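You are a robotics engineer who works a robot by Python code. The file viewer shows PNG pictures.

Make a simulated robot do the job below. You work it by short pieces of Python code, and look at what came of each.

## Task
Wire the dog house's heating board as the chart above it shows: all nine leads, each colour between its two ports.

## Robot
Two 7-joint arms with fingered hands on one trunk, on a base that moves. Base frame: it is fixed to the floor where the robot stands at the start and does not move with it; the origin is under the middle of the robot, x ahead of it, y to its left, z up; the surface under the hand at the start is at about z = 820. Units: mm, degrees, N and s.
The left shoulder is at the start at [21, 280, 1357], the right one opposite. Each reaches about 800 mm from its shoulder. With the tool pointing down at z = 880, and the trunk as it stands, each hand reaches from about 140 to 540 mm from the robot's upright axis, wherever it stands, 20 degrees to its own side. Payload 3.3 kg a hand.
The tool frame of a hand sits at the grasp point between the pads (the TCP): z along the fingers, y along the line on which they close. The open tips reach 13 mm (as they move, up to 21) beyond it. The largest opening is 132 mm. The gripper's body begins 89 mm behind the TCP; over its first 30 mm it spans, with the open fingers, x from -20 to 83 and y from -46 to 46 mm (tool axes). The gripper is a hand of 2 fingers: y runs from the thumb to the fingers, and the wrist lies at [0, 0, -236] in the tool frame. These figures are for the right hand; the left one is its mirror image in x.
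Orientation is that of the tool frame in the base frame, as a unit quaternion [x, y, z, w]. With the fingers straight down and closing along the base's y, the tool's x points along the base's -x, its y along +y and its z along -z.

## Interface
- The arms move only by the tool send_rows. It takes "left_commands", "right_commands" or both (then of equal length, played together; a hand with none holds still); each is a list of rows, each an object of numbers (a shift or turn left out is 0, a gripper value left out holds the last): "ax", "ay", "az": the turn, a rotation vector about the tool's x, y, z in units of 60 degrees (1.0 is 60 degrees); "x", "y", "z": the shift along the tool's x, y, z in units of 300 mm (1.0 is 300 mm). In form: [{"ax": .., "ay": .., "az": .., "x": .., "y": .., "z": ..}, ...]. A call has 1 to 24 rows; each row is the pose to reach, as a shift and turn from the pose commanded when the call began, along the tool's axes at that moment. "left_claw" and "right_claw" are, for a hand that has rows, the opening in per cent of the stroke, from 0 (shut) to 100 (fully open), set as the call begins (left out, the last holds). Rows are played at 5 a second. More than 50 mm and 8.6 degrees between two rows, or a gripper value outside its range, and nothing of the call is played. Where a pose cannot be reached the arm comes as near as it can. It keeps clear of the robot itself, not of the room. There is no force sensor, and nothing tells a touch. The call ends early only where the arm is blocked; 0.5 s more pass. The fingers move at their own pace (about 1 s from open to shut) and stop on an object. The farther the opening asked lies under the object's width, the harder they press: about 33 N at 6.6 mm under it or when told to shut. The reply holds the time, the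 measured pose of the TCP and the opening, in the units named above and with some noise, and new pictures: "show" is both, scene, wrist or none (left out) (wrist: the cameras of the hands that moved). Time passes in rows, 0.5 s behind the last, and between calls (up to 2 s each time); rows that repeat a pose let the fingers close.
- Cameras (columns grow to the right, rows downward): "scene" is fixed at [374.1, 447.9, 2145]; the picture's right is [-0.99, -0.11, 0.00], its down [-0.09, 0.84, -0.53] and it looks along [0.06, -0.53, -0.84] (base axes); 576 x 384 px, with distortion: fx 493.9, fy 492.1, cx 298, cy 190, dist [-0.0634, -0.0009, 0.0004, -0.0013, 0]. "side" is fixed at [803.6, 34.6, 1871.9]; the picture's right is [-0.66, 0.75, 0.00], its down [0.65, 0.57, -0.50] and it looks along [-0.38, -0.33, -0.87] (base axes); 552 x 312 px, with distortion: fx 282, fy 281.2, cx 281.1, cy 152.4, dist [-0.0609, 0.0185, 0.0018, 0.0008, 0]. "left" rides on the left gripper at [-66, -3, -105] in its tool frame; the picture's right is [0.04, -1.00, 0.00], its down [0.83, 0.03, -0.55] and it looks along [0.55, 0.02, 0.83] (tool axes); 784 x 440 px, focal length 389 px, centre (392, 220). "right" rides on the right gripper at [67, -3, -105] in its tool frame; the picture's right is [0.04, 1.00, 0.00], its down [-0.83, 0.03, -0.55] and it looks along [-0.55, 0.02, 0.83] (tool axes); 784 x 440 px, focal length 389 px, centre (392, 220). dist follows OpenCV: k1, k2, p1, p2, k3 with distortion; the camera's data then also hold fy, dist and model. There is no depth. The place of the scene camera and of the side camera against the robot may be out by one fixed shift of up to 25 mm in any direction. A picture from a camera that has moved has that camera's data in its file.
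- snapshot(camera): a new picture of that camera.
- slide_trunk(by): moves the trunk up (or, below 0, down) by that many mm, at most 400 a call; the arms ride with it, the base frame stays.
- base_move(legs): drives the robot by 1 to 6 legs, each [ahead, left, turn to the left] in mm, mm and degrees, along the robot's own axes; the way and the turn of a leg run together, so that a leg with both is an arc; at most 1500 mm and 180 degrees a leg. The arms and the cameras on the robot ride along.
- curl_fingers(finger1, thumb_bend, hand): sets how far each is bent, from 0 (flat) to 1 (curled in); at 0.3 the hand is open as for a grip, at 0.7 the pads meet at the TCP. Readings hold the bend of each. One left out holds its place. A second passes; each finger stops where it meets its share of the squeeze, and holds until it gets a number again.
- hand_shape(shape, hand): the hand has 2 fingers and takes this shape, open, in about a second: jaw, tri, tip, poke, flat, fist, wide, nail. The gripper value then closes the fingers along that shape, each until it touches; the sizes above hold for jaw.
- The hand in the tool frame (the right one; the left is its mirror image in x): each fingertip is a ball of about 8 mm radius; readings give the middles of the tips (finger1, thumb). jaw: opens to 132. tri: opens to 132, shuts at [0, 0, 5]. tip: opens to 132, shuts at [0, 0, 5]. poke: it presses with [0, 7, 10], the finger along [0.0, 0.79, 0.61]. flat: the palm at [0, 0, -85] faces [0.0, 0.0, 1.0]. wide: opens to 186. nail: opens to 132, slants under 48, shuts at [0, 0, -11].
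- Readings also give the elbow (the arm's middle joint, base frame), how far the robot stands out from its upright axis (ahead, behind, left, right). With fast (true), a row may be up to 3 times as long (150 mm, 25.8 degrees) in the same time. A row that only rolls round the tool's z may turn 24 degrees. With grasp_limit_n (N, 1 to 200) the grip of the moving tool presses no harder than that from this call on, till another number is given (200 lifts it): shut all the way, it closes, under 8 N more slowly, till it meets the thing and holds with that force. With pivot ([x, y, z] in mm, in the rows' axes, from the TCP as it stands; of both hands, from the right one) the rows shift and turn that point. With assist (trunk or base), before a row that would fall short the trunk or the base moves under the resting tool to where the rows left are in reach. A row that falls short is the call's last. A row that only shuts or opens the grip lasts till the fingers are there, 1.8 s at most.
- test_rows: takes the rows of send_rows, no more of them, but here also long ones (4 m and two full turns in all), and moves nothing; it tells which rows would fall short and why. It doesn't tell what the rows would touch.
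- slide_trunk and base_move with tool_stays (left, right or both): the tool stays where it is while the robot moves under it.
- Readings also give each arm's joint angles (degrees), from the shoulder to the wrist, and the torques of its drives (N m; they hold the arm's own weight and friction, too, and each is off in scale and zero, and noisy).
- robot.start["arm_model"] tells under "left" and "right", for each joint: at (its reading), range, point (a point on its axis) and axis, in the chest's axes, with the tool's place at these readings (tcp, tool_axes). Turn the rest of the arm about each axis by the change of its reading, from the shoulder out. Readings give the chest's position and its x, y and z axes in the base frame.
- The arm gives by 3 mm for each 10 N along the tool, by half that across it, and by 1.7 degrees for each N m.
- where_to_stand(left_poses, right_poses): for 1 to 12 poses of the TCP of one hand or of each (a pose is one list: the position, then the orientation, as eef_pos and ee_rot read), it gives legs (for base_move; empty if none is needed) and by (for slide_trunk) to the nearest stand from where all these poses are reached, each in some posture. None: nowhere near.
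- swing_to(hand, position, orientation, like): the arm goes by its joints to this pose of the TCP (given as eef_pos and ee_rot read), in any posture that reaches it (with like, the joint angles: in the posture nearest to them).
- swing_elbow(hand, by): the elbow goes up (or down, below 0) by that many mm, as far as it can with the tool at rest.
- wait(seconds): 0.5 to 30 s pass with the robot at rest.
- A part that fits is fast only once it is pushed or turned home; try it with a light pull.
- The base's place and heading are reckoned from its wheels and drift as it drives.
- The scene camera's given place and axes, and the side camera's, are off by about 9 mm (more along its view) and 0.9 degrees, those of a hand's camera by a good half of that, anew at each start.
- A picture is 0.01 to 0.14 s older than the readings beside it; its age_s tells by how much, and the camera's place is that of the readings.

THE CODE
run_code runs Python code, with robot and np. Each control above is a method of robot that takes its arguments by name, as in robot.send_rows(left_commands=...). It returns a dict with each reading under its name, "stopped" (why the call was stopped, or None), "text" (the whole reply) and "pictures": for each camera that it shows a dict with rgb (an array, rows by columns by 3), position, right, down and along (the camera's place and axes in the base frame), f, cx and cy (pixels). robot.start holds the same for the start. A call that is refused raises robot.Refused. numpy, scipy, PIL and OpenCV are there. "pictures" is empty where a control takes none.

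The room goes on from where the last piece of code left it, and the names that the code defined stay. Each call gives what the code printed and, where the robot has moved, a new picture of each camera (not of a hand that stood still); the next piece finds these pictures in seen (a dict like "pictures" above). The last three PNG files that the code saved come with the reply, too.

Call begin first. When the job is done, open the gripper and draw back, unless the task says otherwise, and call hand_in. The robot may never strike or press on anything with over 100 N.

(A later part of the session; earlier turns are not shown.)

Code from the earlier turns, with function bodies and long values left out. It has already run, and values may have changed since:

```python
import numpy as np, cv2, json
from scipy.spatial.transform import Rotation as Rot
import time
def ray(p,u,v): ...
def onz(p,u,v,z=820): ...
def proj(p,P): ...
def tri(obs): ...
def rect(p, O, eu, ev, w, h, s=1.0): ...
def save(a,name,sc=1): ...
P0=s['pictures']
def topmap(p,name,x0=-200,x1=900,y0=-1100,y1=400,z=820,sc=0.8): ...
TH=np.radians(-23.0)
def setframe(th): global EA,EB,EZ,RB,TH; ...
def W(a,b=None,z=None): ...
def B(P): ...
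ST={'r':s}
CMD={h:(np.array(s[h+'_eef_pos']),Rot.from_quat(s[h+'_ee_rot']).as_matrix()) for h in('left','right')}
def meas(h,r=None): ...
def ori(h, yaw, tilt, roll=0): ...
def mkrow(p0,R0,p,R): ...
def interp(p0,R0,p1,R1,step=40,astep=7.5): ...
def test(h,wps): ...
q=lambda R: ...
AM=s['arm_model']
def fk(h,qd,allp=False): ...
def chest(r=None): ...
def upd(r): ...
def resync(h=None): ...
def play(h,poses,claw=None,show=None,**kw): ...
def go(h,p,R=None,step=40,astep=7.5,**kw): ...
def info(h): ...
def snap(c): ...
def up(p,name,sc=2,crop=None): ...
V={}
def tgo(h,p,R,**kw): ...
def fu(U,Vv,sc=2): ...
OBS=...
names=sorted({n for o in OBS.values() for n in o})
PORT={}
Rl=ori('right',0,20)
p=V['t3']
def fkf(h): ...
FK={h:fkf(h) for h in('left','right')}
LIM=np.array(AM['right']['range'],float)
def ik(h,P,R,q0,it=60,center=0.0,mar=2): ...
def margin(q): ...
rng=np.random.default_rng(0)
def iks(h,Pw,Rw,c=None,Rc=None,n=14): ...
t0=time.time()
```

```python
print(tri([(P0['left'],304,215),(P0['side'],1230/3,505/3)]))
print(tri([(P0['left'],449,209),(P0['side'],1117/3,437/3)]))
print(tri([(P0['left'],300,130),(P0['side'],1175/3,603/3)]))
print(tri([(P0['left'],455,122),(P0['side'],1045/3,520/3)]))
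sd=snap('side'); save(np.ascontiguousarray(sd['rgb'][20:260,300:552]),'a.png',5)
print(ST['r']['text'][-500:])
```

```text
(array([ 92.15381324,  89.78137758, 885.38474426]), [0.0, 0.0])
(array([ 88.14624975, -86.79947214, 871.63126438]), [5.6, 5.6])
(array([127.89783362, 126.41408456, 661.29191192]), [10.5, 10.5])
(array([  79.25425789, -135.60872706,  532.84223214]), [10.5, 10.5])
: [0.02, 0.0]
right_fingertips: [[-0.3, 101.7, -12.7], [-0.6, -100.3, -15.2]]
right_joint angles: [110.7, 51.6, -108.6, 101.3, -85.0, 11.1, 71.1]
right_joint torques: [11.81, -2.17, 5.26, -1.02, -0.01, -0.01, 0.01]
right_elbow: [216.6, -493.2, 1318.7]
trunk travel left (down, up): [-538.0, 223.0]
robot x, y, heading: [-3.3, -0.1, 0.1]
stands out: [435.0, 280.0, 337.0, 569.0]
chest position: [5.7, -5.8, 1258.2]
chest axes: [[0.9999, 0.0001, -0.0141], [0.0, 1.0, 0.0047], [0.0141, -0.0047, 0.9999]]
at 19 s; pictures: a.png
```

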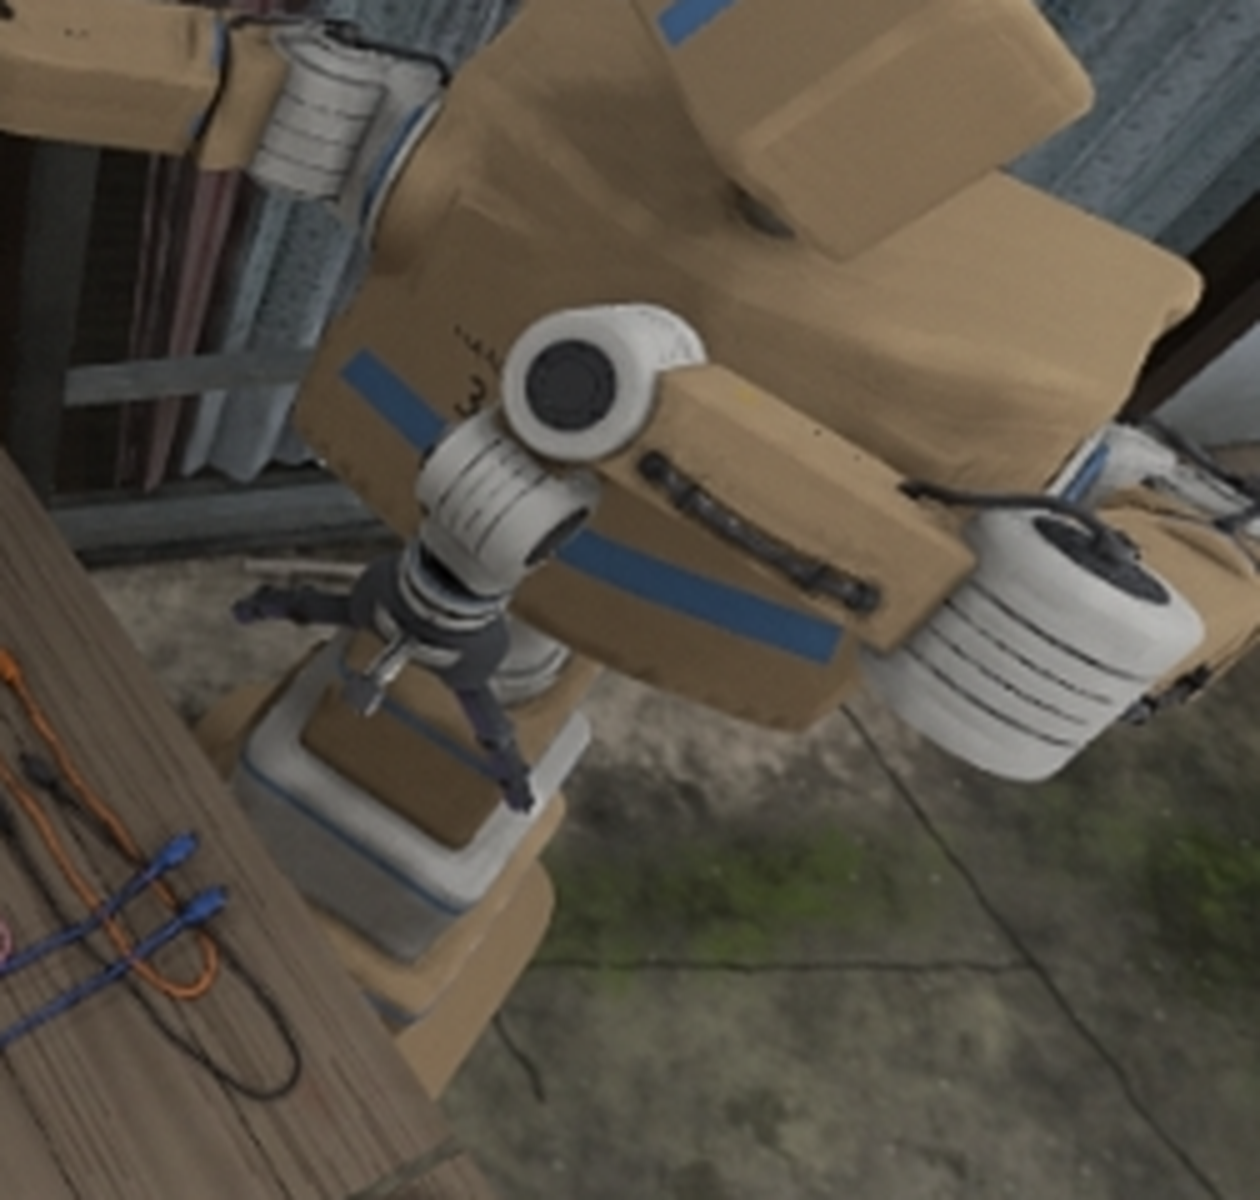

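```python
def show_iks(h,p,R):
    o=iks(h,np.array(p),R)
    for k in o: print('   ',k[0].round(0),round(k[1]),k[2].round(0))
    return o
for a,b,z,yaw,t in [(400,150,1020,0,0),(380,200,1020,-30,0),(380,220,1020,-60,-10)]:
    print('L',a,b,z,yaw,t); show_iks('left',W(a,b,z),ori('left',yaw,t))
for a,b,z,yaw,t in [(400,-480,1010,0,-5),(400,-450,1010,-40,0),(430,-400,1010,-60,0),(430,-200,1010,80,0)]:
    print('R',a,b,z,yaw,t); show_iks('right',W(a,b,z),ori('right',yaw,t))
```

```text
L 400 150 1020 0 0
L 380 200 1020 -30 0
    [ 115.  -13. -120.   64.  -67.   36.   25.] 10 [ 186.  288. 1359.]
L 380 220 1020 -60 -10
R 400 -480 1010 0 -5
    [127.  23. 103. 106.  51.  29.  69.] 33 [ 379. -293. 1406.]
    [  5. 125. -38. 106. -55.  28.  33.] 22 [ 238. -473. 1412.]
    [-15. 141. -49. 109. -18.  34.  45.] 6 [ 277. -404. 1459.]
R 400 -450 1010 -40 0
    [128.  18. 103. 116.  51.  21. 106.] 28 [ 375. -269. 1418.]
    [ 14. 124. -39. 116. -55.  20.  80.] 23 [ 217. -484. 1408.]
R 430 -400 1010 -60 0
    [126.  10. 109. 117.  52.  21. 136.] 27 [ 376. -225. 1416.]
R 430 -200 1010 80 0
    [-39. 135.  32. 125. -57.  17.  11.] 12 [ 352. -366. 1410.]
    [ 124.   55. -120.  124.  -78.   14.    8.] 6 [ 370. -392. 1348.]
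    [136. -18. 138. 126.  42.  19.  26.] 5 [ 301.  -99. 1444.]
    [-33. 145.  17. 126. -41.  19.  13.] 2 [ 339. -334. 1446.]
at 19 s; pictures: none, as the robot has not moved
```

```python
upd(robot.slide_trunk(by=100)); resync()
for a,b,z,yaw,t in [(360,150,1000,0,0),(350,200,1000,-30,-5),(400,120,1000,90,0),(400,130,1000,180,10)]:
    print('L',a,b,z,yaw,t); show_iks('left',W(a,b,z),ori('left',yaw,t)); print(test('left',[(W(a,b,z),ori('left',yaw,t))]).split('\n')[0])
for a,b,z,yaw,t in [(400,-480,1000,0,-5),(430,-400,1000,-60,0),(430,-200,1000,80,0)]:
    print('R',a,b,z,yaw,t); show_iks('right',W(a,b,z),ori('right',yaw,t)); print(test('right',[(W(a,b,z),ori('right',yaw,t))]).split('\n')[0])
```

```text
L 360 150 1000 0 0
    [  94.  -17. -114.   60.  -70.   16.   56.] 6 [ 203.  268. 1364.]
every row is in reach
L 350 200 1000 -30 -5
    [  95.  -14. -119.   59.  -71.   21.   22.] 9 [ 202.  285. 1369.]
every row is in reach
L 400 120 1000 90 0
left hand would fall short: row 1 (row 1: the arm would meet the robot's body; short by 162.0 mm and 81.0 degrees; no clear posture reaches the last pose from here; it does with the base 0.0 mm ahead and -100.0 to the left; it does with the tool turned by [-6.0, -14.0, 0.0] degrees about the base axes; with assist the robot looks for a place from which the rows are in reach)
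L 400 130 1000 180 10
left hand would fall short: row 1 (row 1: the arm would meet the robot's body; short by 182.0 mm and 20.0 degrees; no clear posture reaches the last pose from here; it does with the base 71.0 mm ahead and -71.0 to the left; it does with the tool turned by [-12.0, -28.0, 0.0] degrees about the base axes; with assist the robot looks for a place from which the rows are in reach)
R 400 -480 1000 0 -5
    [ -8. 110. -35. 101. -48.  15.  33.] 36 [ 271. -494. 1438.]
    [104.  28. 114. 100.  57.  12.  76.] 27 [ 413. -303. 1406.]
right hand would fall short: row 1 (row 1: joint 3, 5 at its end (1 is at the shoulder); short by 88.0 mm and 2.0 degrees; another posture of the arm reaches the last pose; with assist the robot looks for a place from which the rows are in reach)
R 430 -400 1000 -60 0
    [-21. 108. -11. 111. -53.   4. 107.] 31 [ 290. -486. 1424.]
    [107.  15. 119. 110.  54.   4. 141.] 28 [ 414. -236. 1422.]
    [ 54.  90. -67. 107. -78.  -4. 100.] 6 [ 268. -508. 1351.]
    [-64.  90.  51. 107. -78.  -4. 100.] 2 [ 268. -508. 1350.]
every row is in reach
R 430 -200 1000 80 0
    [  97.   56. -113.  117.  -73.   -4.    3.] 11 [ 389. -385. 1368.]
    [-60. 139.  28. 119. -44.   2.   9.] 6 [ 394. -337. 1449.]
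    [111. -20. 134. 119.  49.   1.  31.] 3 [ 347.  -72. 1437.]
    [117. -13. 145. 120.  37.   3.  28.] 2 [ 356. -100. 1465.]
every row is in reach
at 21 s; pictures: scene, right, left, side
```

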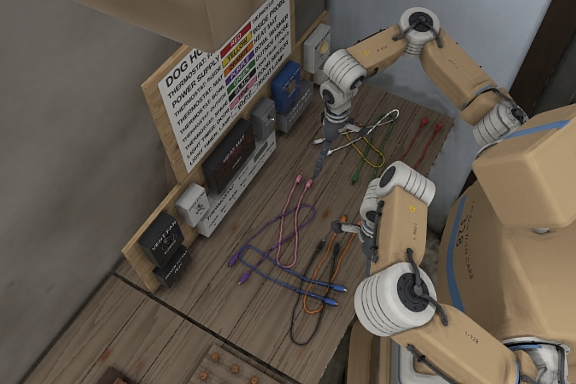

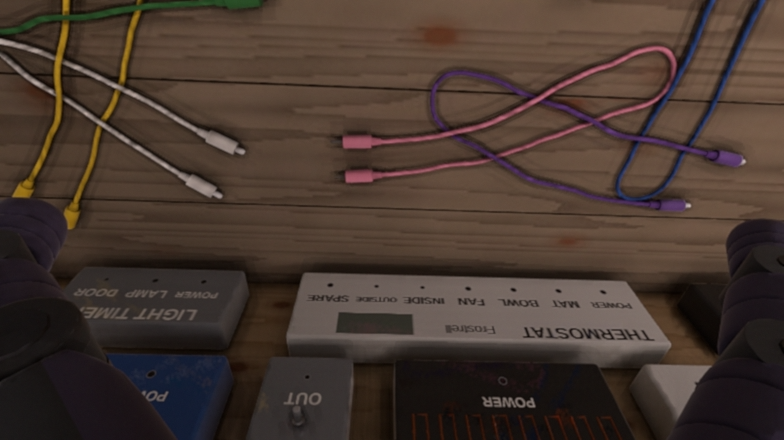

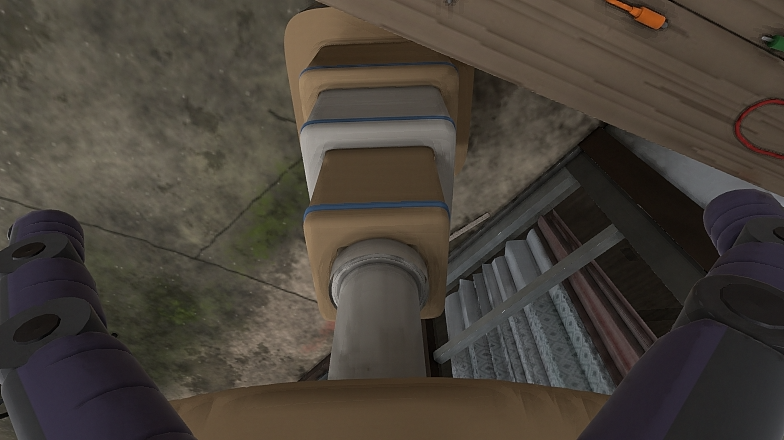

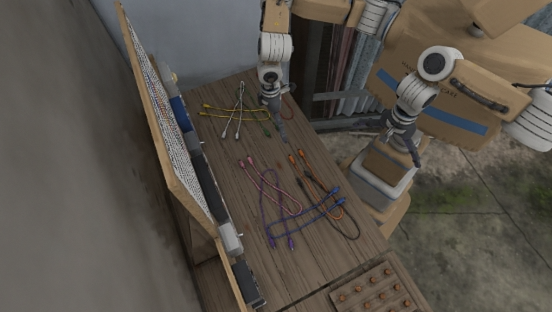

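```python
tgo('right',W(430,-400,1000),ori('right',-60,0)); info('right')
V['t2']=snap('right'); up(V['t2'],'a.png')
tgo('left',W(350,200,1000),ori('left',-30,-5)); info('left')
V['t3']=snap('left'); up(V['t3'],'b.png')
```

```text
right abz [ 429.4 -398.9 1002.6] cmd [ 430. -400. 1000.] w 186.1 q [116.2, 90.0, -127.2, 109.3, -79.7, -4.0, 102.1] elbow [ 270. -507. 1347.] t 23.0
left abz [ 349.2  200.5 1002. ] cmd [ 350.  200. 1000.] w 185.9 q [95.5, -12.2, -116.1, 61.9, -72.4, 19.0, 21.8] elbow [ 204.  298. 1366.] t 27.0
at 27 s; pictures: scene, right, left, side, a.png, b.png
```

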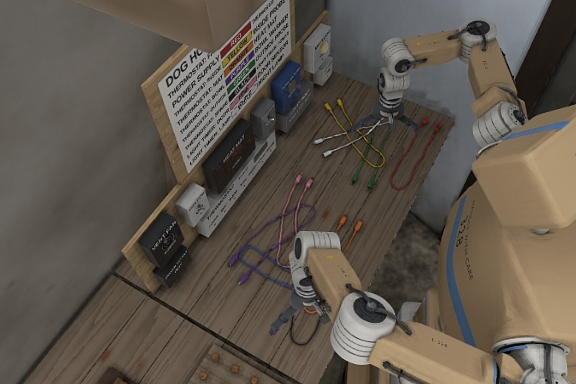

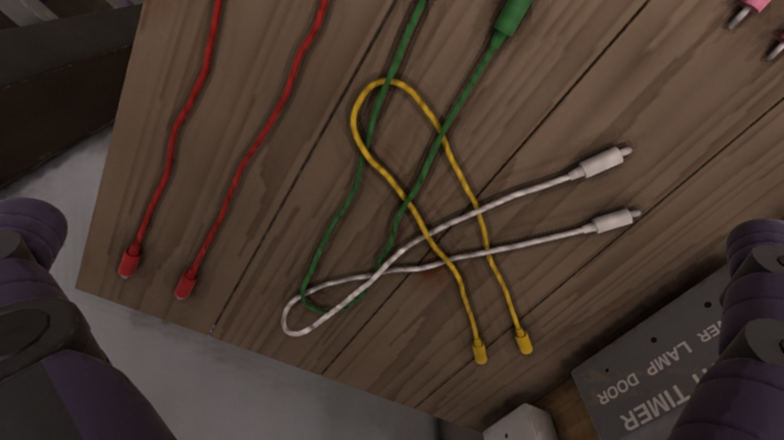

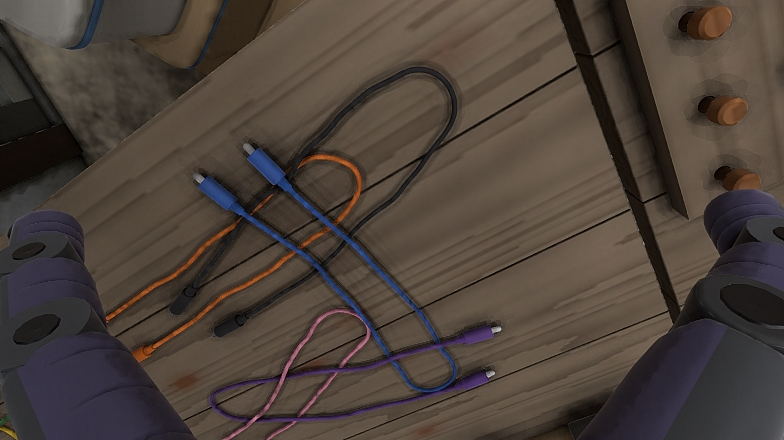

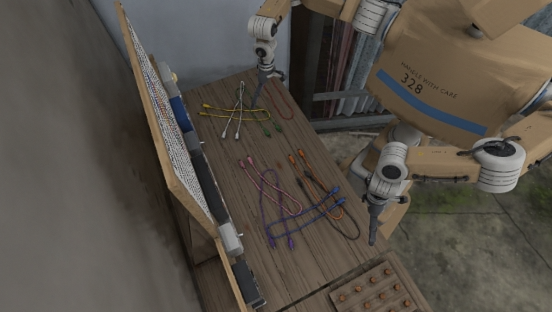

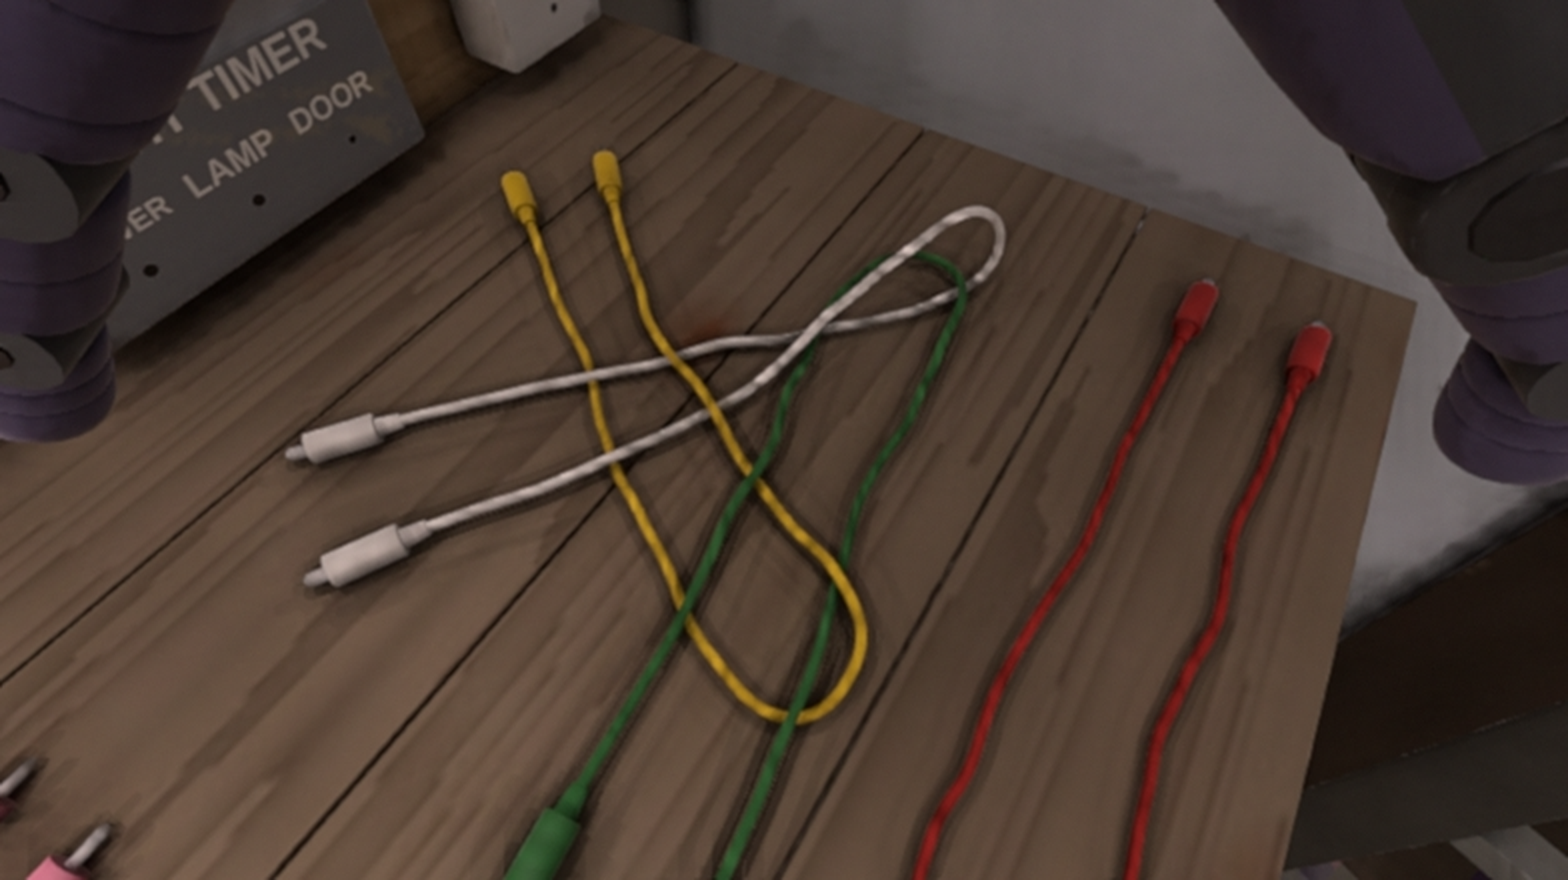

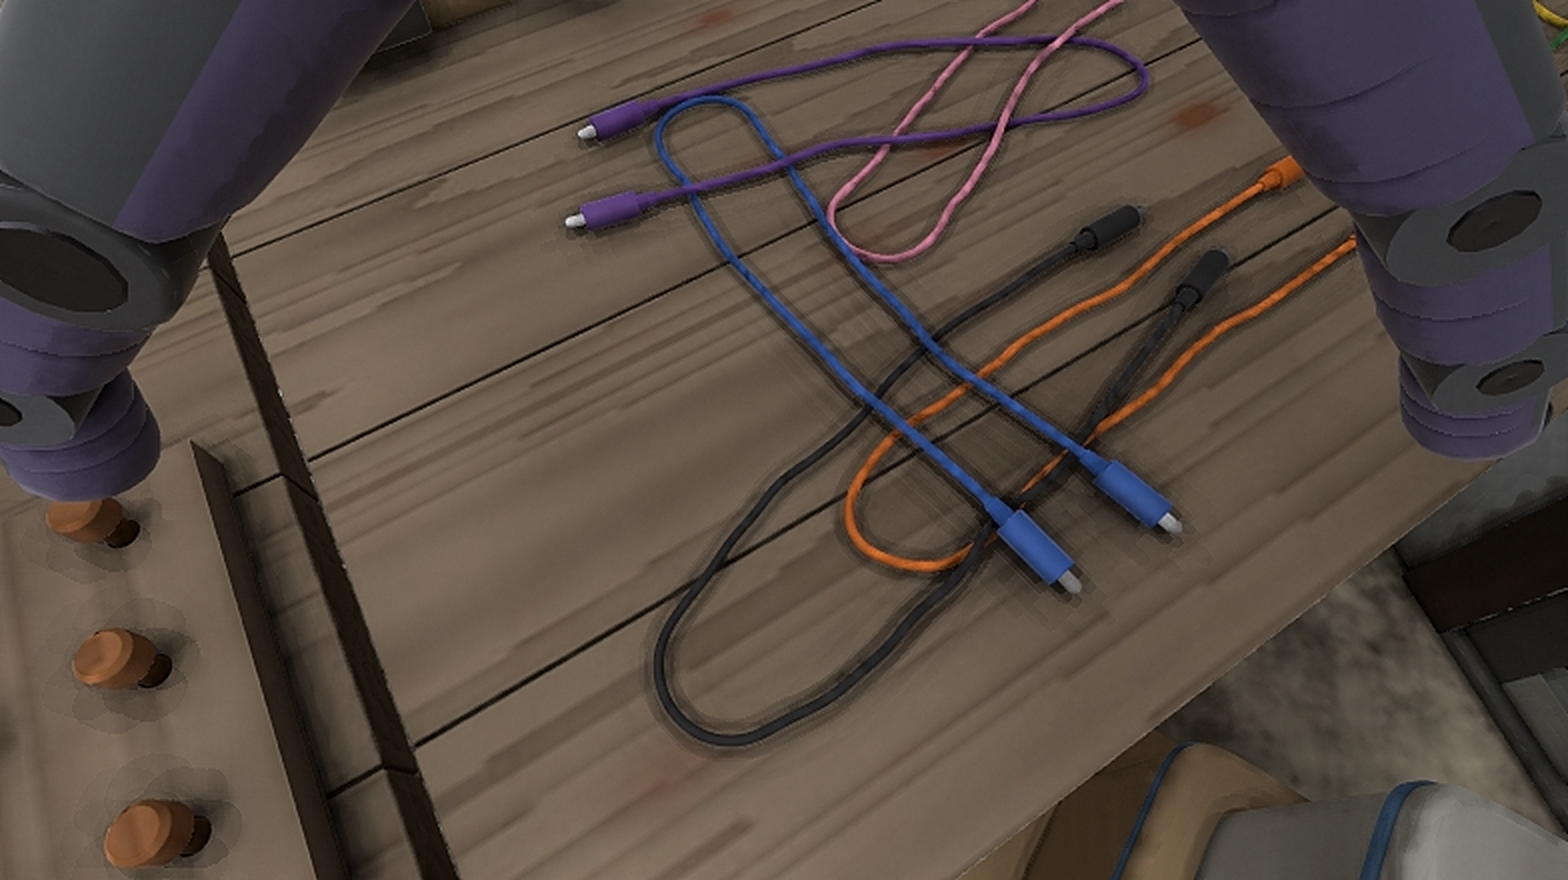

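```python
def campose(p): 
    R=np.stack([p['right'],p['down'],p['along']],1); U_,_,Vt=np.linalg.svd(R); return np.array(p['position'],float),U_@Vt
L=[];t0=time.time()
for i in range(6):
    r=robot.snapshot(camera='right'); p=r['pictures']['right']; L.append(p)
    print(p['position'],p['along'],p['right'],r.get('right_eef_pos'),r.get('right_ee_rot'),r.get('clock'))
print(time.time()-t0, r.keys())
print([float(np.abs(L[0]['rgb'].astype(float)-l['rgb']).mean().round(2)) for l in L])
upd(robot.hand_shape(shape='jaw',hand='right'))
r=play('right',[CMD['right']]*3,claw=12); print(r['right_width'],r['right_fingertips'],r['right_bend'])
up(snap('right'),'a.png')
```

```text
[ 229.1 -468.2 1106.2] [ 0.0862 -0.5471 -0.8326] [ 0.9869  0.1615 -0.0039] None None None
[ 229.1 -468.2 1106.2] [ 0.0862 -0.5471 -0.8326] [ 0.9869  0.1615 -0.0039] None None None
[ 229.1 -468.2 1106.2] [ 0.0862 -0.5471 -0.8326] [ 0.9869  0.1615 -0.0039] None None None
[ 229.1 -468.2 1106.2] [ 0.0862 -0.5471 -0.8326] [ 0.9869  0.1615 -0.0039] None None None
[ 229.1 -468.2 1106.2] [ 0.0862 -0.5471 -0.8326] [ 0.9869  0.1615 -0.0039] None None None
[ 229.1 -468.2 1106.2] [ 0.0862 -0.5471 -0.8326] [ 0.9869  0.1615 -0.0039] None None None
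3.4234495162963867 dict_keys(['stopped', 'text', 'taken', 'pictures'])
[0.0, 3.47, 3.96, 1.98, 4.71, 2.19]
14.8 [[-0.2, 14.7, 4.8], [-0.4, -16.3, 3.9]] [0.66, 0.65]
at 31 s; pictures: scene, right, side, a.png
```

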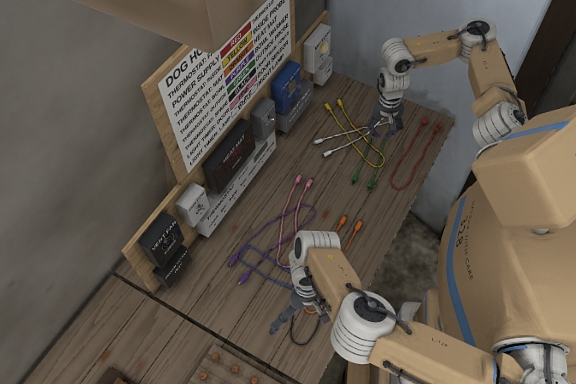

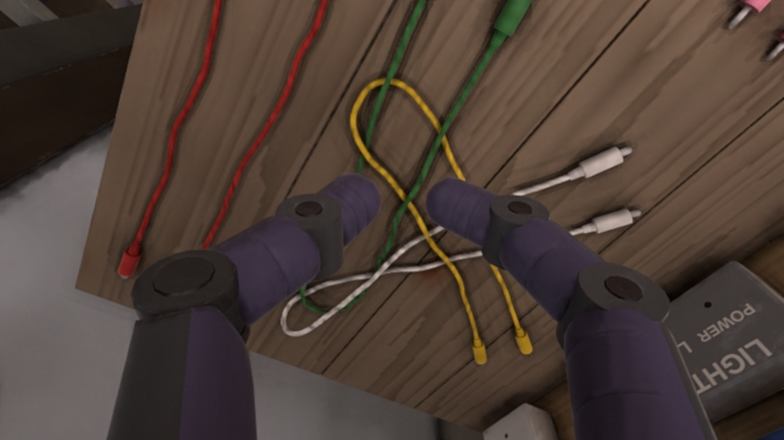

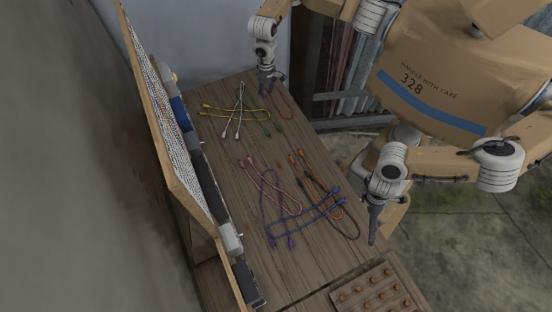

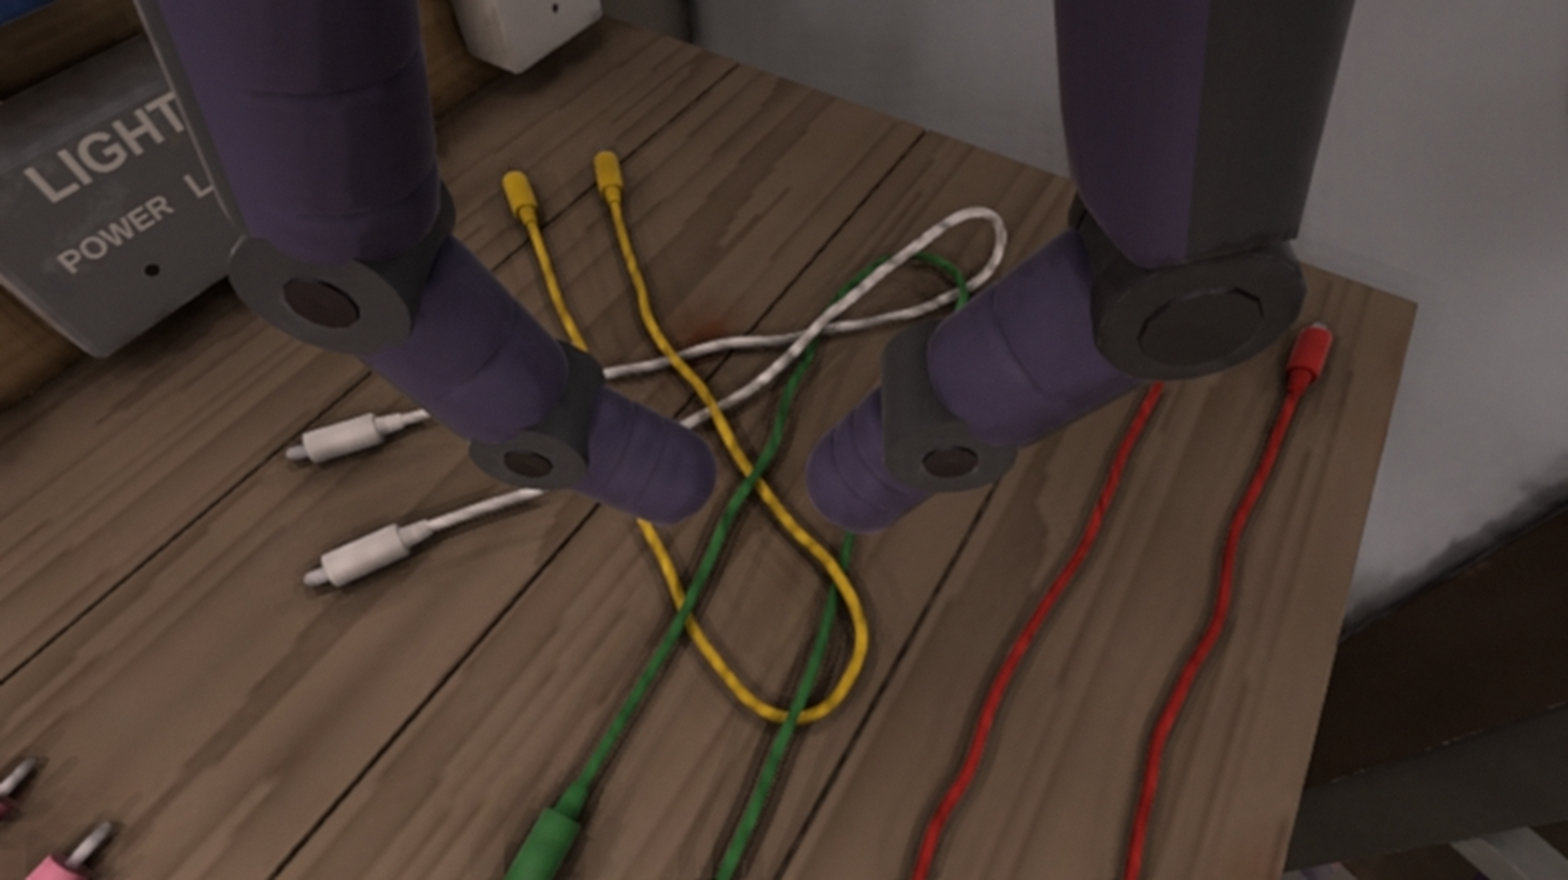

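```python
MS=[]
t0=time.time()
for i in range(10):
    r=play('right',[CMD['right']],show='wrist'); p=r['pictures']['right']; pc,Rcm=campose(p); pt,Rt=meas('right')
    MS.append((Rt.T@(pc-pt),Rt.T@Rcm))
    print((pt-CMD['right'][0]).round(1),Rot.from_matrix(Rt@CMD['right'][1].T).as_rotvec(degrees=True).round(2),p['position'],p['along'],MS[-1][0].round(2),r['clock'])
print(time.time()-t0)
```

```text
[-0.   1.2  2.7] [-0.25  0.07 -0.11] [ 229.3 -468.3 1106.2] [ 0.0861 -0.5471 -0.8326] [  67.01   -2.29 -103.78] 31.0
[-0.   1.2  2.7] [-0.25  0.07 -0.11] [ 229.3 -468.3 1106.2] [ 0.0861 -0.5472 -0.8326] [  67.01   -2.29 -103.78] 31.3
[-0.   1.2  2.7] [-0.25  0.07 -0.11] [ 229.3 -468.3 1106.2] [ 0.0861 -0.5471 -0.8326] [  67.01   -2.29 -103.78] 31.6
[-0.   1.2  2.7] [-0.25  0.07 -0.11] [ 229.3 -468.3 1106.2] [ 0.0861 -0.5472 -0.8326] [  67.01   -2.29 -103.78] 31.9
[-0.   1.2  2.7] [-0.25  0.07 -0.11] [ 229.3 -468.3 1106.2] [ 0.0861 -0.5472 -0.8326] [  67.01   -2.29 -103.78] 32.2
[-0.   1.2  2.7] [-0.25  0.07 -0.11] [ 229.3 -468.3 1106.2] [ 0.0861 -0.5472 -0.8326] [  67.01   -2.29 -103.78] 32.5
[-0.   1.2  2.7] [-0.25  0.07 -0.11] [ 229.3 -468.3 1106.2] [ 0.0861 -0.5471 -0.8326] [  67.01   -2.29 -103.78] 32.8
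[-0.   1.2  2.7] [-0.25  0.07 -0.11] [ 229.3 -468.3 1106.2] [ 0.0861 -0.5472 -0.8326] [  67.01   -2.29 -103.78] 33.1
[-0.   1.2  2.7] [-0.25  0.07 -0.11] [ 229.3 -468.3 1106.2] [ 0.0861 -0.5472 -0.8326] [  67.01   -2.29 -103.78] 33.4
[-0.   1.2  2.7] [-0.25  0.07 -0.11] [ 229.3 -468.3 1106.2] [ 0.0861 -0.5471 -0.8326] [  67.01   -2.29 -103.78] 33.7
7.973709344863892
at 34 s; pictures: scene, side
```

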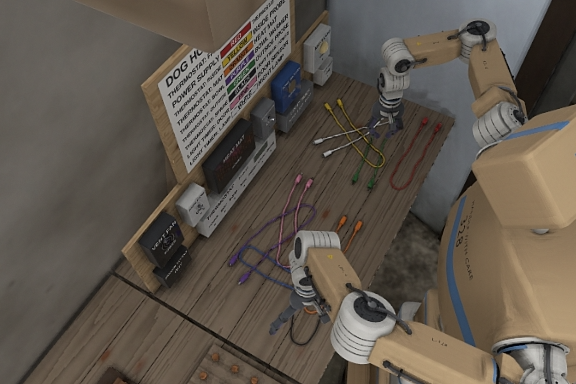

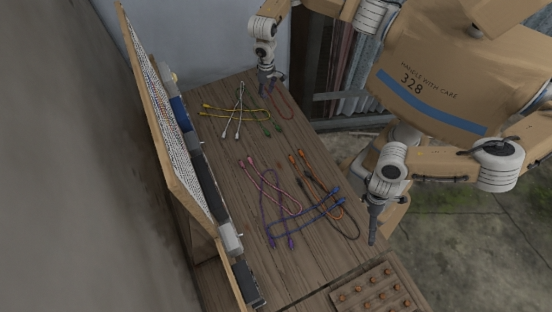

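```python
def stand(a,b,psi,z):
    c=W(a,b,z); Rc=Rot.from_euler('z',np.degrees(TH)+psi,degrees=True).as_matrix(); return c,Rc
def ikw(h,Pw,Rw,q0,c=None,Rc=None,center=0.5,it=40):
    if c is None: c,Rc=chest()
    q,e,pts=ik(h,Rc.T@(Pw-c),Rc.T@Rw,q0,it,center)
    return q,e,np.array([B(c+Rc@x) for x in pts])
QN=np.array([45,45,-40,80,-45,-25,0.])
t0=time.time()
for psi in (0,23,40):
  for a0 in (60,110):
    for tz in (1158,1258,1358):
        c,Rc=stand(a0,0,psi,tz); out=''
        for z in (865,985):
            for b in (100,0,-100,-200,-300,-400,-500):
                q,e,pts=ikw('right',W(735,b,z),ori('right',0,27),QN,c,Rc)
                out+=('%4d'%margin(q) if e<1.5 else '   -')
            out+='  |'
        print(psi,a0,tz,out)
print(time.time()-t0)
```

```text
0 60 1158    -   -   -  17  22   -   -  |   -   -   -  19  23   -   -  |
0 60 1258    -   -   -   -   -   -   -  |   -   -   -  18  24   -   -  |
0 60 1358    -   -   -   -   -   -   -  |   -   -   -   -   -   -   -  |
0 110 1158    -   -  16  17  15  19  22  |   -   -  13  13  14  13  22  |
0 110 1258    -   -   9  28  29  26   -  |   -   -  15  13  14  16  23  |
0 110 1358    -   -   -   -   -   -   -  |   -   -  13  30  30  26   -  |
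23 60 1158    -  22  15  17  18  19  18  |   -   8  10   9   8   7   9  |
23 60 1258    -  31  27  23  27  31  22  |   -  18  14  15  16  17  15  |
23 60 1358    -   -  29  41  40  21   -  |   -  32  22  20  25  28  25  |
23 110 1158   18  13  14  15  16  19  21  |   2  10  10   8   4   3  30  |
23 110 1258   14  28  15  22  27  33  34  |  17  12  13  13  14  15  17  |
23 110 1358    -  30  45  42  44  46  25  |  16  25  16  21  25  30  32  |
40 60 1158   19  11  11  11  38  36  37  |   6   6   2   2  27  27  28  |
40 60 1258   32  13  20  27  44  50  52  |   9  10   9   8  37  35  35  |
40 60 1358   21  44  40  45  53  55  18  |  28  14  18  24  43  46  49  |
40 110 1158   10   9   7   6  31  29  29  |   7   5   5   -  24  22  21  |
40 110 1258   30  15  18  27  40  42  45  |   9   9   6   3  30  28  27  |
40 110 1358   40  38  37  47  57  61  49  |  25  14  16  23  38  39  41  |
6.086671829223633
at 34 s; pictures: none, as the robot has not moved
```

```python
print(test('left',[(W(170,300,1000),ori('left',-20,0)),(W(150,300,880),ori('left',-25,12))]).split('\n')[0])
tgo('left',W(170,300,1000),ori('left',-20,0)); info('left')
tgo('left',W(150,300,880),ori('left',-25,12)); info('left')
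V['u1']=snap('left'); up(V['u1'],'b.png')
```

```text
every row is in reach
left abz [165.1 302.5 999.2] cmd [ 170.  300. 1000.] w 185.9 q [99.1, 29.4, -117.4, 130.2, -66.9, -8.6, 54.1] elbow [ 104.  479. 1386.] t 36.0
left abz [148.  299.8 882.6] cmd [150. 300. 880.] w 185.9 q [74.3, 41.1, -123.4, 122.5, -43.1, -37.4, 19.1] elbow [  43.  512. 1277.] t 37.2
at 37 s; pictures: scene, left, side, b.png
```

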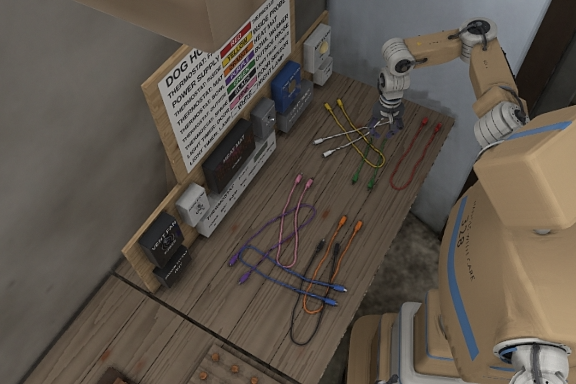

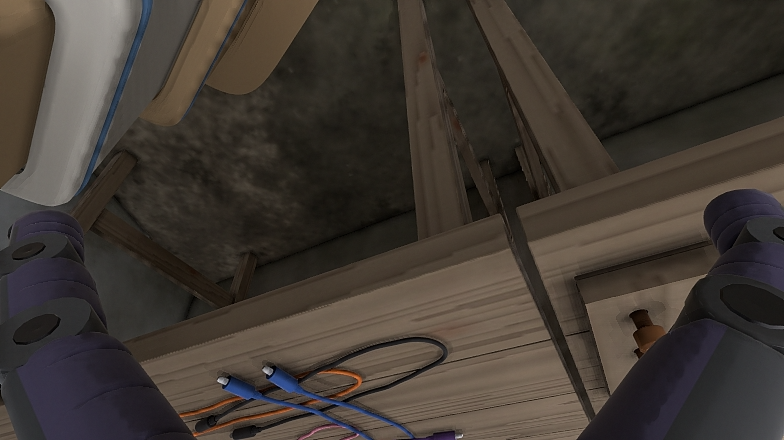

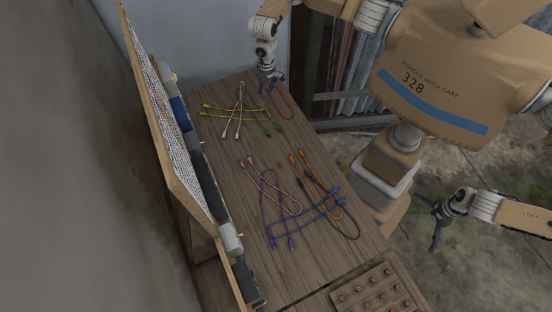

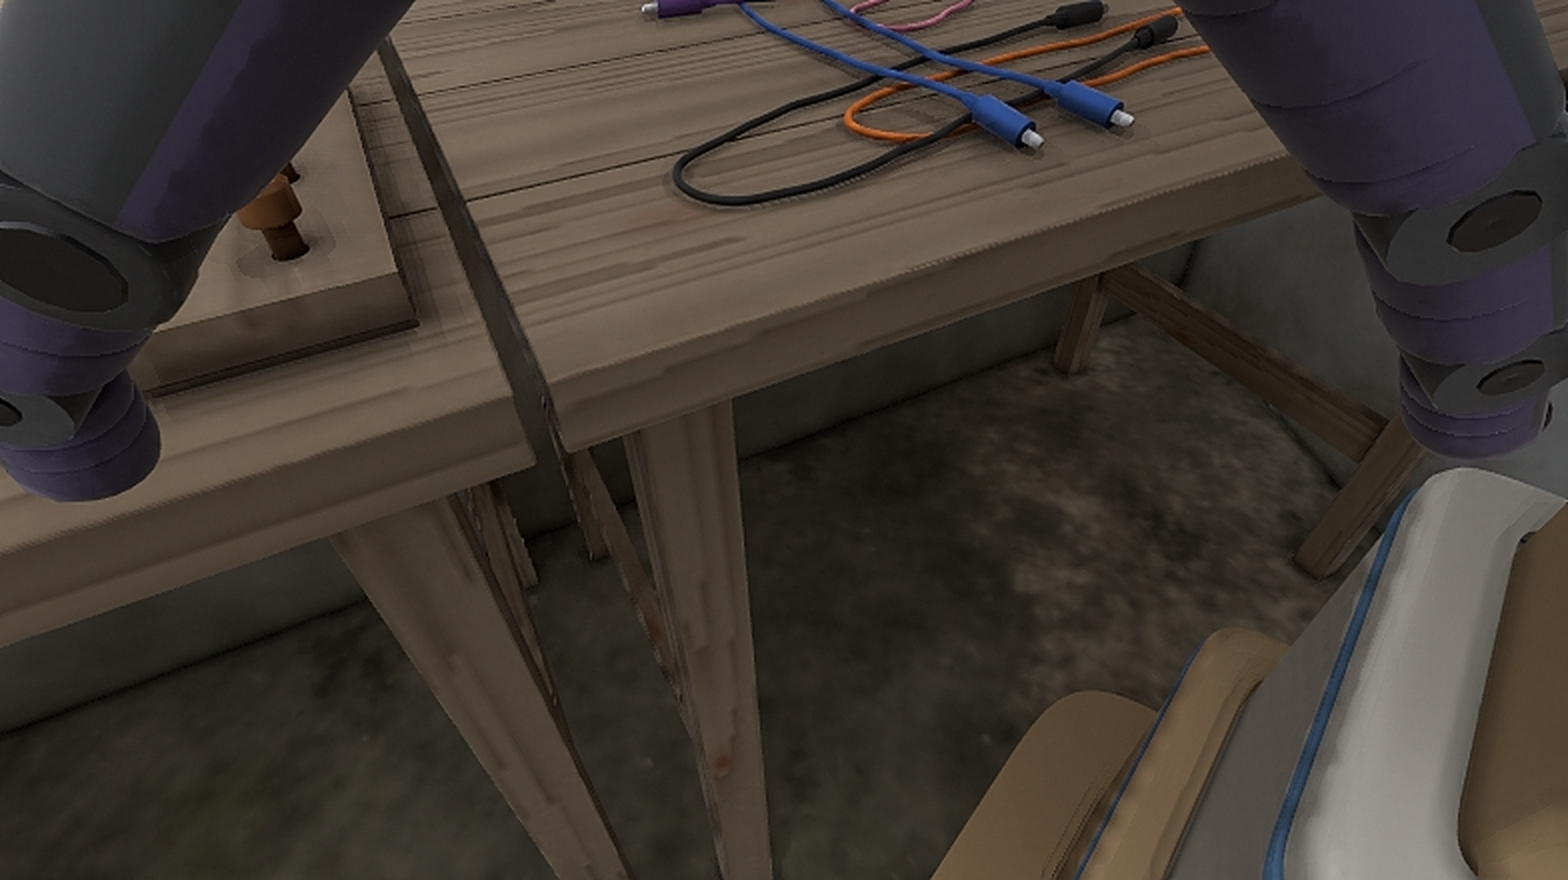

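```python
p=V['u1']
print('right leg foot',B(onz(p,*fu(1318,577),0)).round(0),B(onz(p,*fu(1296,562),0)).round(0))
for U,Vv in [(636,430),(733,402),(335,538),(440,500)]:
    o,d=ray(p,*fu(U,Vv)); o=B(o); d=B(d); print('leg at a=295',(o+d*(295-o[0])/d[0]).round(0))
upd(robot.hand_shape(shape='jaw',hand='left'))
tgo('left',np.array([230,330,1010.]),ori('left',-10,5),claw=20); info('left')
def drive(a,b,psi=None,**kw):
    x,y,hd=ST['r']['robot x, y, heading']; T=W(a,b,0); d=T[:2]-[x,y]; c_,s_=np.cos(np.radians(hd)),np.sin(np.radians(hd))
    legs=[]
    if np.linalg.norm(d)>4: legs.append([float(c_*d[0]+s_*d[1]),float(-s_*d[0]+c_*d[1]),0.])
    if psi is not None:
        dh=np.degrees(TH)+psi-hd
        if abs(dh)>0.7: legs.append([0.,0.,float(dh)])
    if not legs: return
    r=upd(robot.base_move(legs=legs,**kw)); resync(); x,y,hd=r['robot x, y, heading']; print('base',B([x,y,0])[:2].round(0),round(hd-np.degrees(TH),1),r['stands out']); return r
r=drive(90,-60); print(r['text'])
```

```text
right leg foot [ 315. -678.    0.] [ 348. -673.    0.]
leg at a=295 [295. 292. 761.]
leg at a=295 [295. 250. 758.]
leg at a=295 [295. 403. 759.]
leg at a=295 [295. 367. 759.]
OFF 6.1 0.7 0]
right_width: 15.7
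right_shape: jaw
right_bend: [0.65, 0.65]
right_fingertips: [[-0.4, 16.7, 5.3], [-0.4, -16.3, 3.9]]
right_joint angles: [115.9, 89.9, -127.5, 108.8, -79.2, -3.9, 101.6]
right_joint torques: [5.88, -4.65, 5.43, -0.19, -0.02, 0.02, 0.0]
right_elbow: [48.9, -570.2, 1352.1]
left joints allow a turn about the tool's z of: [210.0, -130.0]
trunk travel left (down, up): [-638.0, 123.0]
robot x, y, heading: [-3.3, -0.2, 0.1]
stands out: [296.0, 280.0, 580.0, 634.0]
chest position: [0.4, -5.8, 1356.7]
chest axes: [[1.0, 0.0001, -0.003], [-0.0001, 1.0, 0.0034], [0.003, -0.0034, 1.0]]
left abz [  84.5  389.7 1005.7] cmd [  82.8  393.6 1010. ] w 39.0 q [118.5, 56.4, -146.6, 143.6, -52.9, -18.4, 40.0] elbow [ -30.  544. 1420.] t 39.7
base [ 87. -61.] 23.1 [296.0, 311.0, 582.0, 630.0]
clock: 41.7
left_eef_pos: [291.4, 236.1, 1005.5]
left_ee_rot: [0.956, -0.29, 0.044, 0.016]
left_width: 25.4
left_shape: jaw
left_bend: [0.62, 0.62]
left_fingertips: [[0.1, 20.9, 4.4], [0.2, -21.9, 5.0]]
left_joint angles: [118.3, 55.6, -146.3, 144.2, -53.1, -18.7, 41.3]
left_joint torques: [5.54, -3.99, 3.74, -0.02, -0.03, 0.06, 0.01]
left_elbow: [252.2, 420.5, 1419.3]
right_eef_pos: [300.3, -624.8, 1002.6]
right_ee_rot: [0.663, 0.748, -0.002, 0.001]
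right_width: 15.7
right_shape: jaw
right_bend: [0.65, 0.65]
right_fingertips: [[-0.4, 16.7, 5.3], [-0.4, -16.3, 3.9]]
right_joint angles: [116.0, 90.4, -127.4, 108.4, -79.2, -3.9, 100.7]
right_joint torques: [5.16, -5.64, 4.98, -0.52, 0.12, 0.1, -0.02]
right_elbow: [106.8, -661.1, 1347.3]
trunk travel left (down, up): [-638.0, 123.0]
robot x, y, heading: [56.0, -90.4, 0.1]
stands out: [296.0, 311.0, 582.0, 630.0]
chest position: [63.4, -89.9, 1356.2]
chest axes: [[1.0, -0.0003, -0.0044], [0.0003, 1.0, 0.0006], [0.0044, -0.0006, 1.0]]
at 42 s; pictures: scene, right, left, side
```

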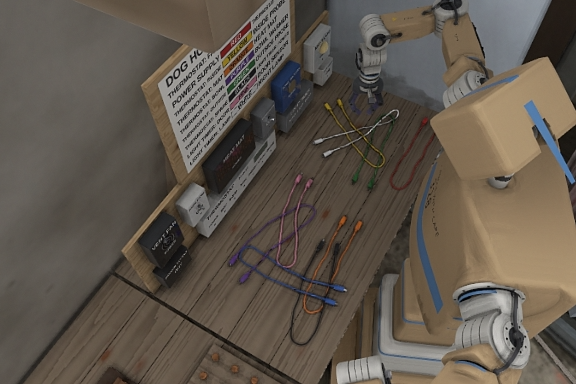

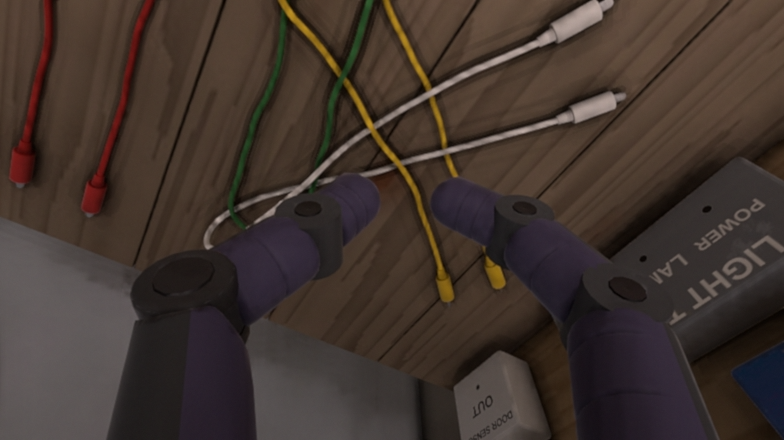

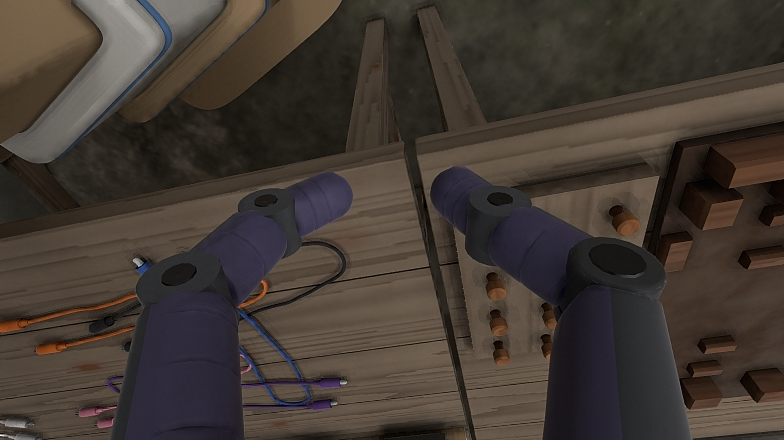

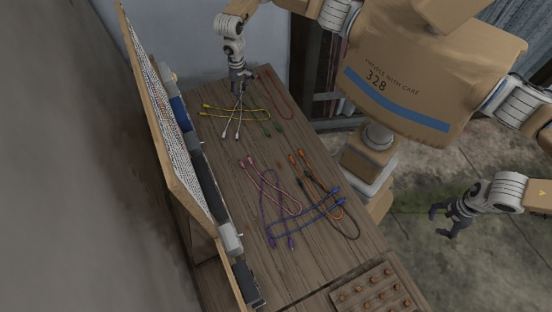

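```python
tgo('right',W(560,-300,980),ori('right',0,20),claw=100); info('right')
CAL={'right':[],'left':[]}
def view(h,n=1):
    # settle, then picture with readings
    r=play(h,[CMD[h]]*n,show='wrist'); p=dict(r['pictures'][h]); p['tool']=meas(h); p['cmd']=CMD[h]; p['q']=np.array(r[h+'_joint angles']); p['tips']=np.array(r[h+'_fingertips']); p['h']=h; p['w']=r[h+'_width']
    return p
poses=[(620,-300,920,0,25,0),(680,-265,880,0,25,0),(680,-210,900,0,25,0),(660,-150,900,0,38,0),(640,-120,940,-20,20,0),(650,-200,900,-22,35,12),(650,-280,900,22,35,-12),(640,-330,950,25,15,10),(680,-268,990,0,25,0),(660,-340,1000,0,40,15),(650,-380,900,0,30,-15),(680,-405,880,0,25,0),(600,-330,1000,-15,10,-10),(620,-220,1020,10,30,0),(690,-150,875,0,25,0)]
for a,b,z,yaw,t,ro in poses:
    r=tgo('right',W(a,b,z),ori('right',yaw,t,ro))
    if r is None: continue
    p=view('right',2); CAL['right'].append(p); print((a,b,z,yaw,t,ro),p['q'].round(0),(B(p['tool'][0])-[a,b,z]).round(1))
def sheet(ims,name,cols=3,sc=0.66):
    ims=[cv2.resize(np.ascontiguousarray(i),None,fx=sc,fy=sc,interpolation=cv2.INTER_AREA if sc<1 else cv2.INTER_CUBIC) for i in ims]
    while len(ims)%cols: ims.append(ims[0]*0)
    save(np.vstack([np.hstack(ims[i:i+cols]) for i in range(0,len(ims),cols)]),name)
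sheet([p['rgb'][::-1,::-1] for p in CAL['right']],'a.png')
```

```text
right abz [ 560.2 -298.4  979.7] cmd [ 560. -300.  980.] w 131.4 q [99.1, 63.9, -125.8, 126.2, -61.4, -32.3, 80.1] elbow [ 456. -481. 1363.] t 44.4
(620, -300, 920, 0, 25, 0) [  82.   61. -122.  107.  -41.  -36.   60.] [ 1.3 -0.5 -2.2]
(680, -265, 880, 0, 25, 0) [  76.   47. -119.   84.  -36.  -27.   56.] [-0.6 -0.4 -1.9]
(680, -210, 900, 0, 25, 0) [  78.   40. -114.   84.  -46.  -29.   63.] [-0.2  1.6 -1.4]
(660, -150, 900, 0, 38, 0) [  74.   30. -116.   89.  -47.  -51.   76.] [-0.1  2.  -1.8]
(640, -120, 940, -20, 20, 0) [  79.   20. -100.   74.  -76.  -26.   97.] [-0.5  2.3 -0.6]
(650, -200, 900, -22, 35, 12) [  71.   38. -110.   94.  -51.  -54.   98.] [-0.5  1.6  1.3]
(650, -280, 900, 22, 35, -12) [  76.   58. -127.  103.  -16.  -46.   23.] [ 0.8  0.7 -0.7]
(640, -330, 950, 25, 15, 10) [  91.   69. -121.   90.  -42.    5.   20.] [0.2 0.3 0.9]
(680, -268, 990, 0, 25, 0) [  93.   55. -115.  100.  -57.  -24.   64.] [1.7 2.4 1.6]
(660, -340, 1000, 0, 40, 15) [  83.   86. -118.  116.  -15.  -32.   36.] [-1.3  0.7  0.7]
(650, -380, 900, 0, 30, -15) [  76.   60. -121.   97.  -42.  -45.   51.] [0.9 1.  0.6]
(680, -405, 880, 0, 25, 0) [  74.   66. -120.   82.  -25.  -17.   38.] [-0.2  1.1 -1.9]
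(600, -330, 1000, -15, 10, -10) [  97.   54. -117.  102.  -77.  -11.   85.] [-1.5 -0.5  0.3]
(620, -220, 1020, 10, 30, 0) [  96.   54. -117.  120.  -61.  -37.   74.] [-0.5  0.4 -0.1]
(690, -150, 875, 0, 25, 0) [  75.   25. -117.   67.  -43.  -24.   66.] [-0.1  3.   1.3]
at 74 s; pictures: scene, right, side, a.png
```

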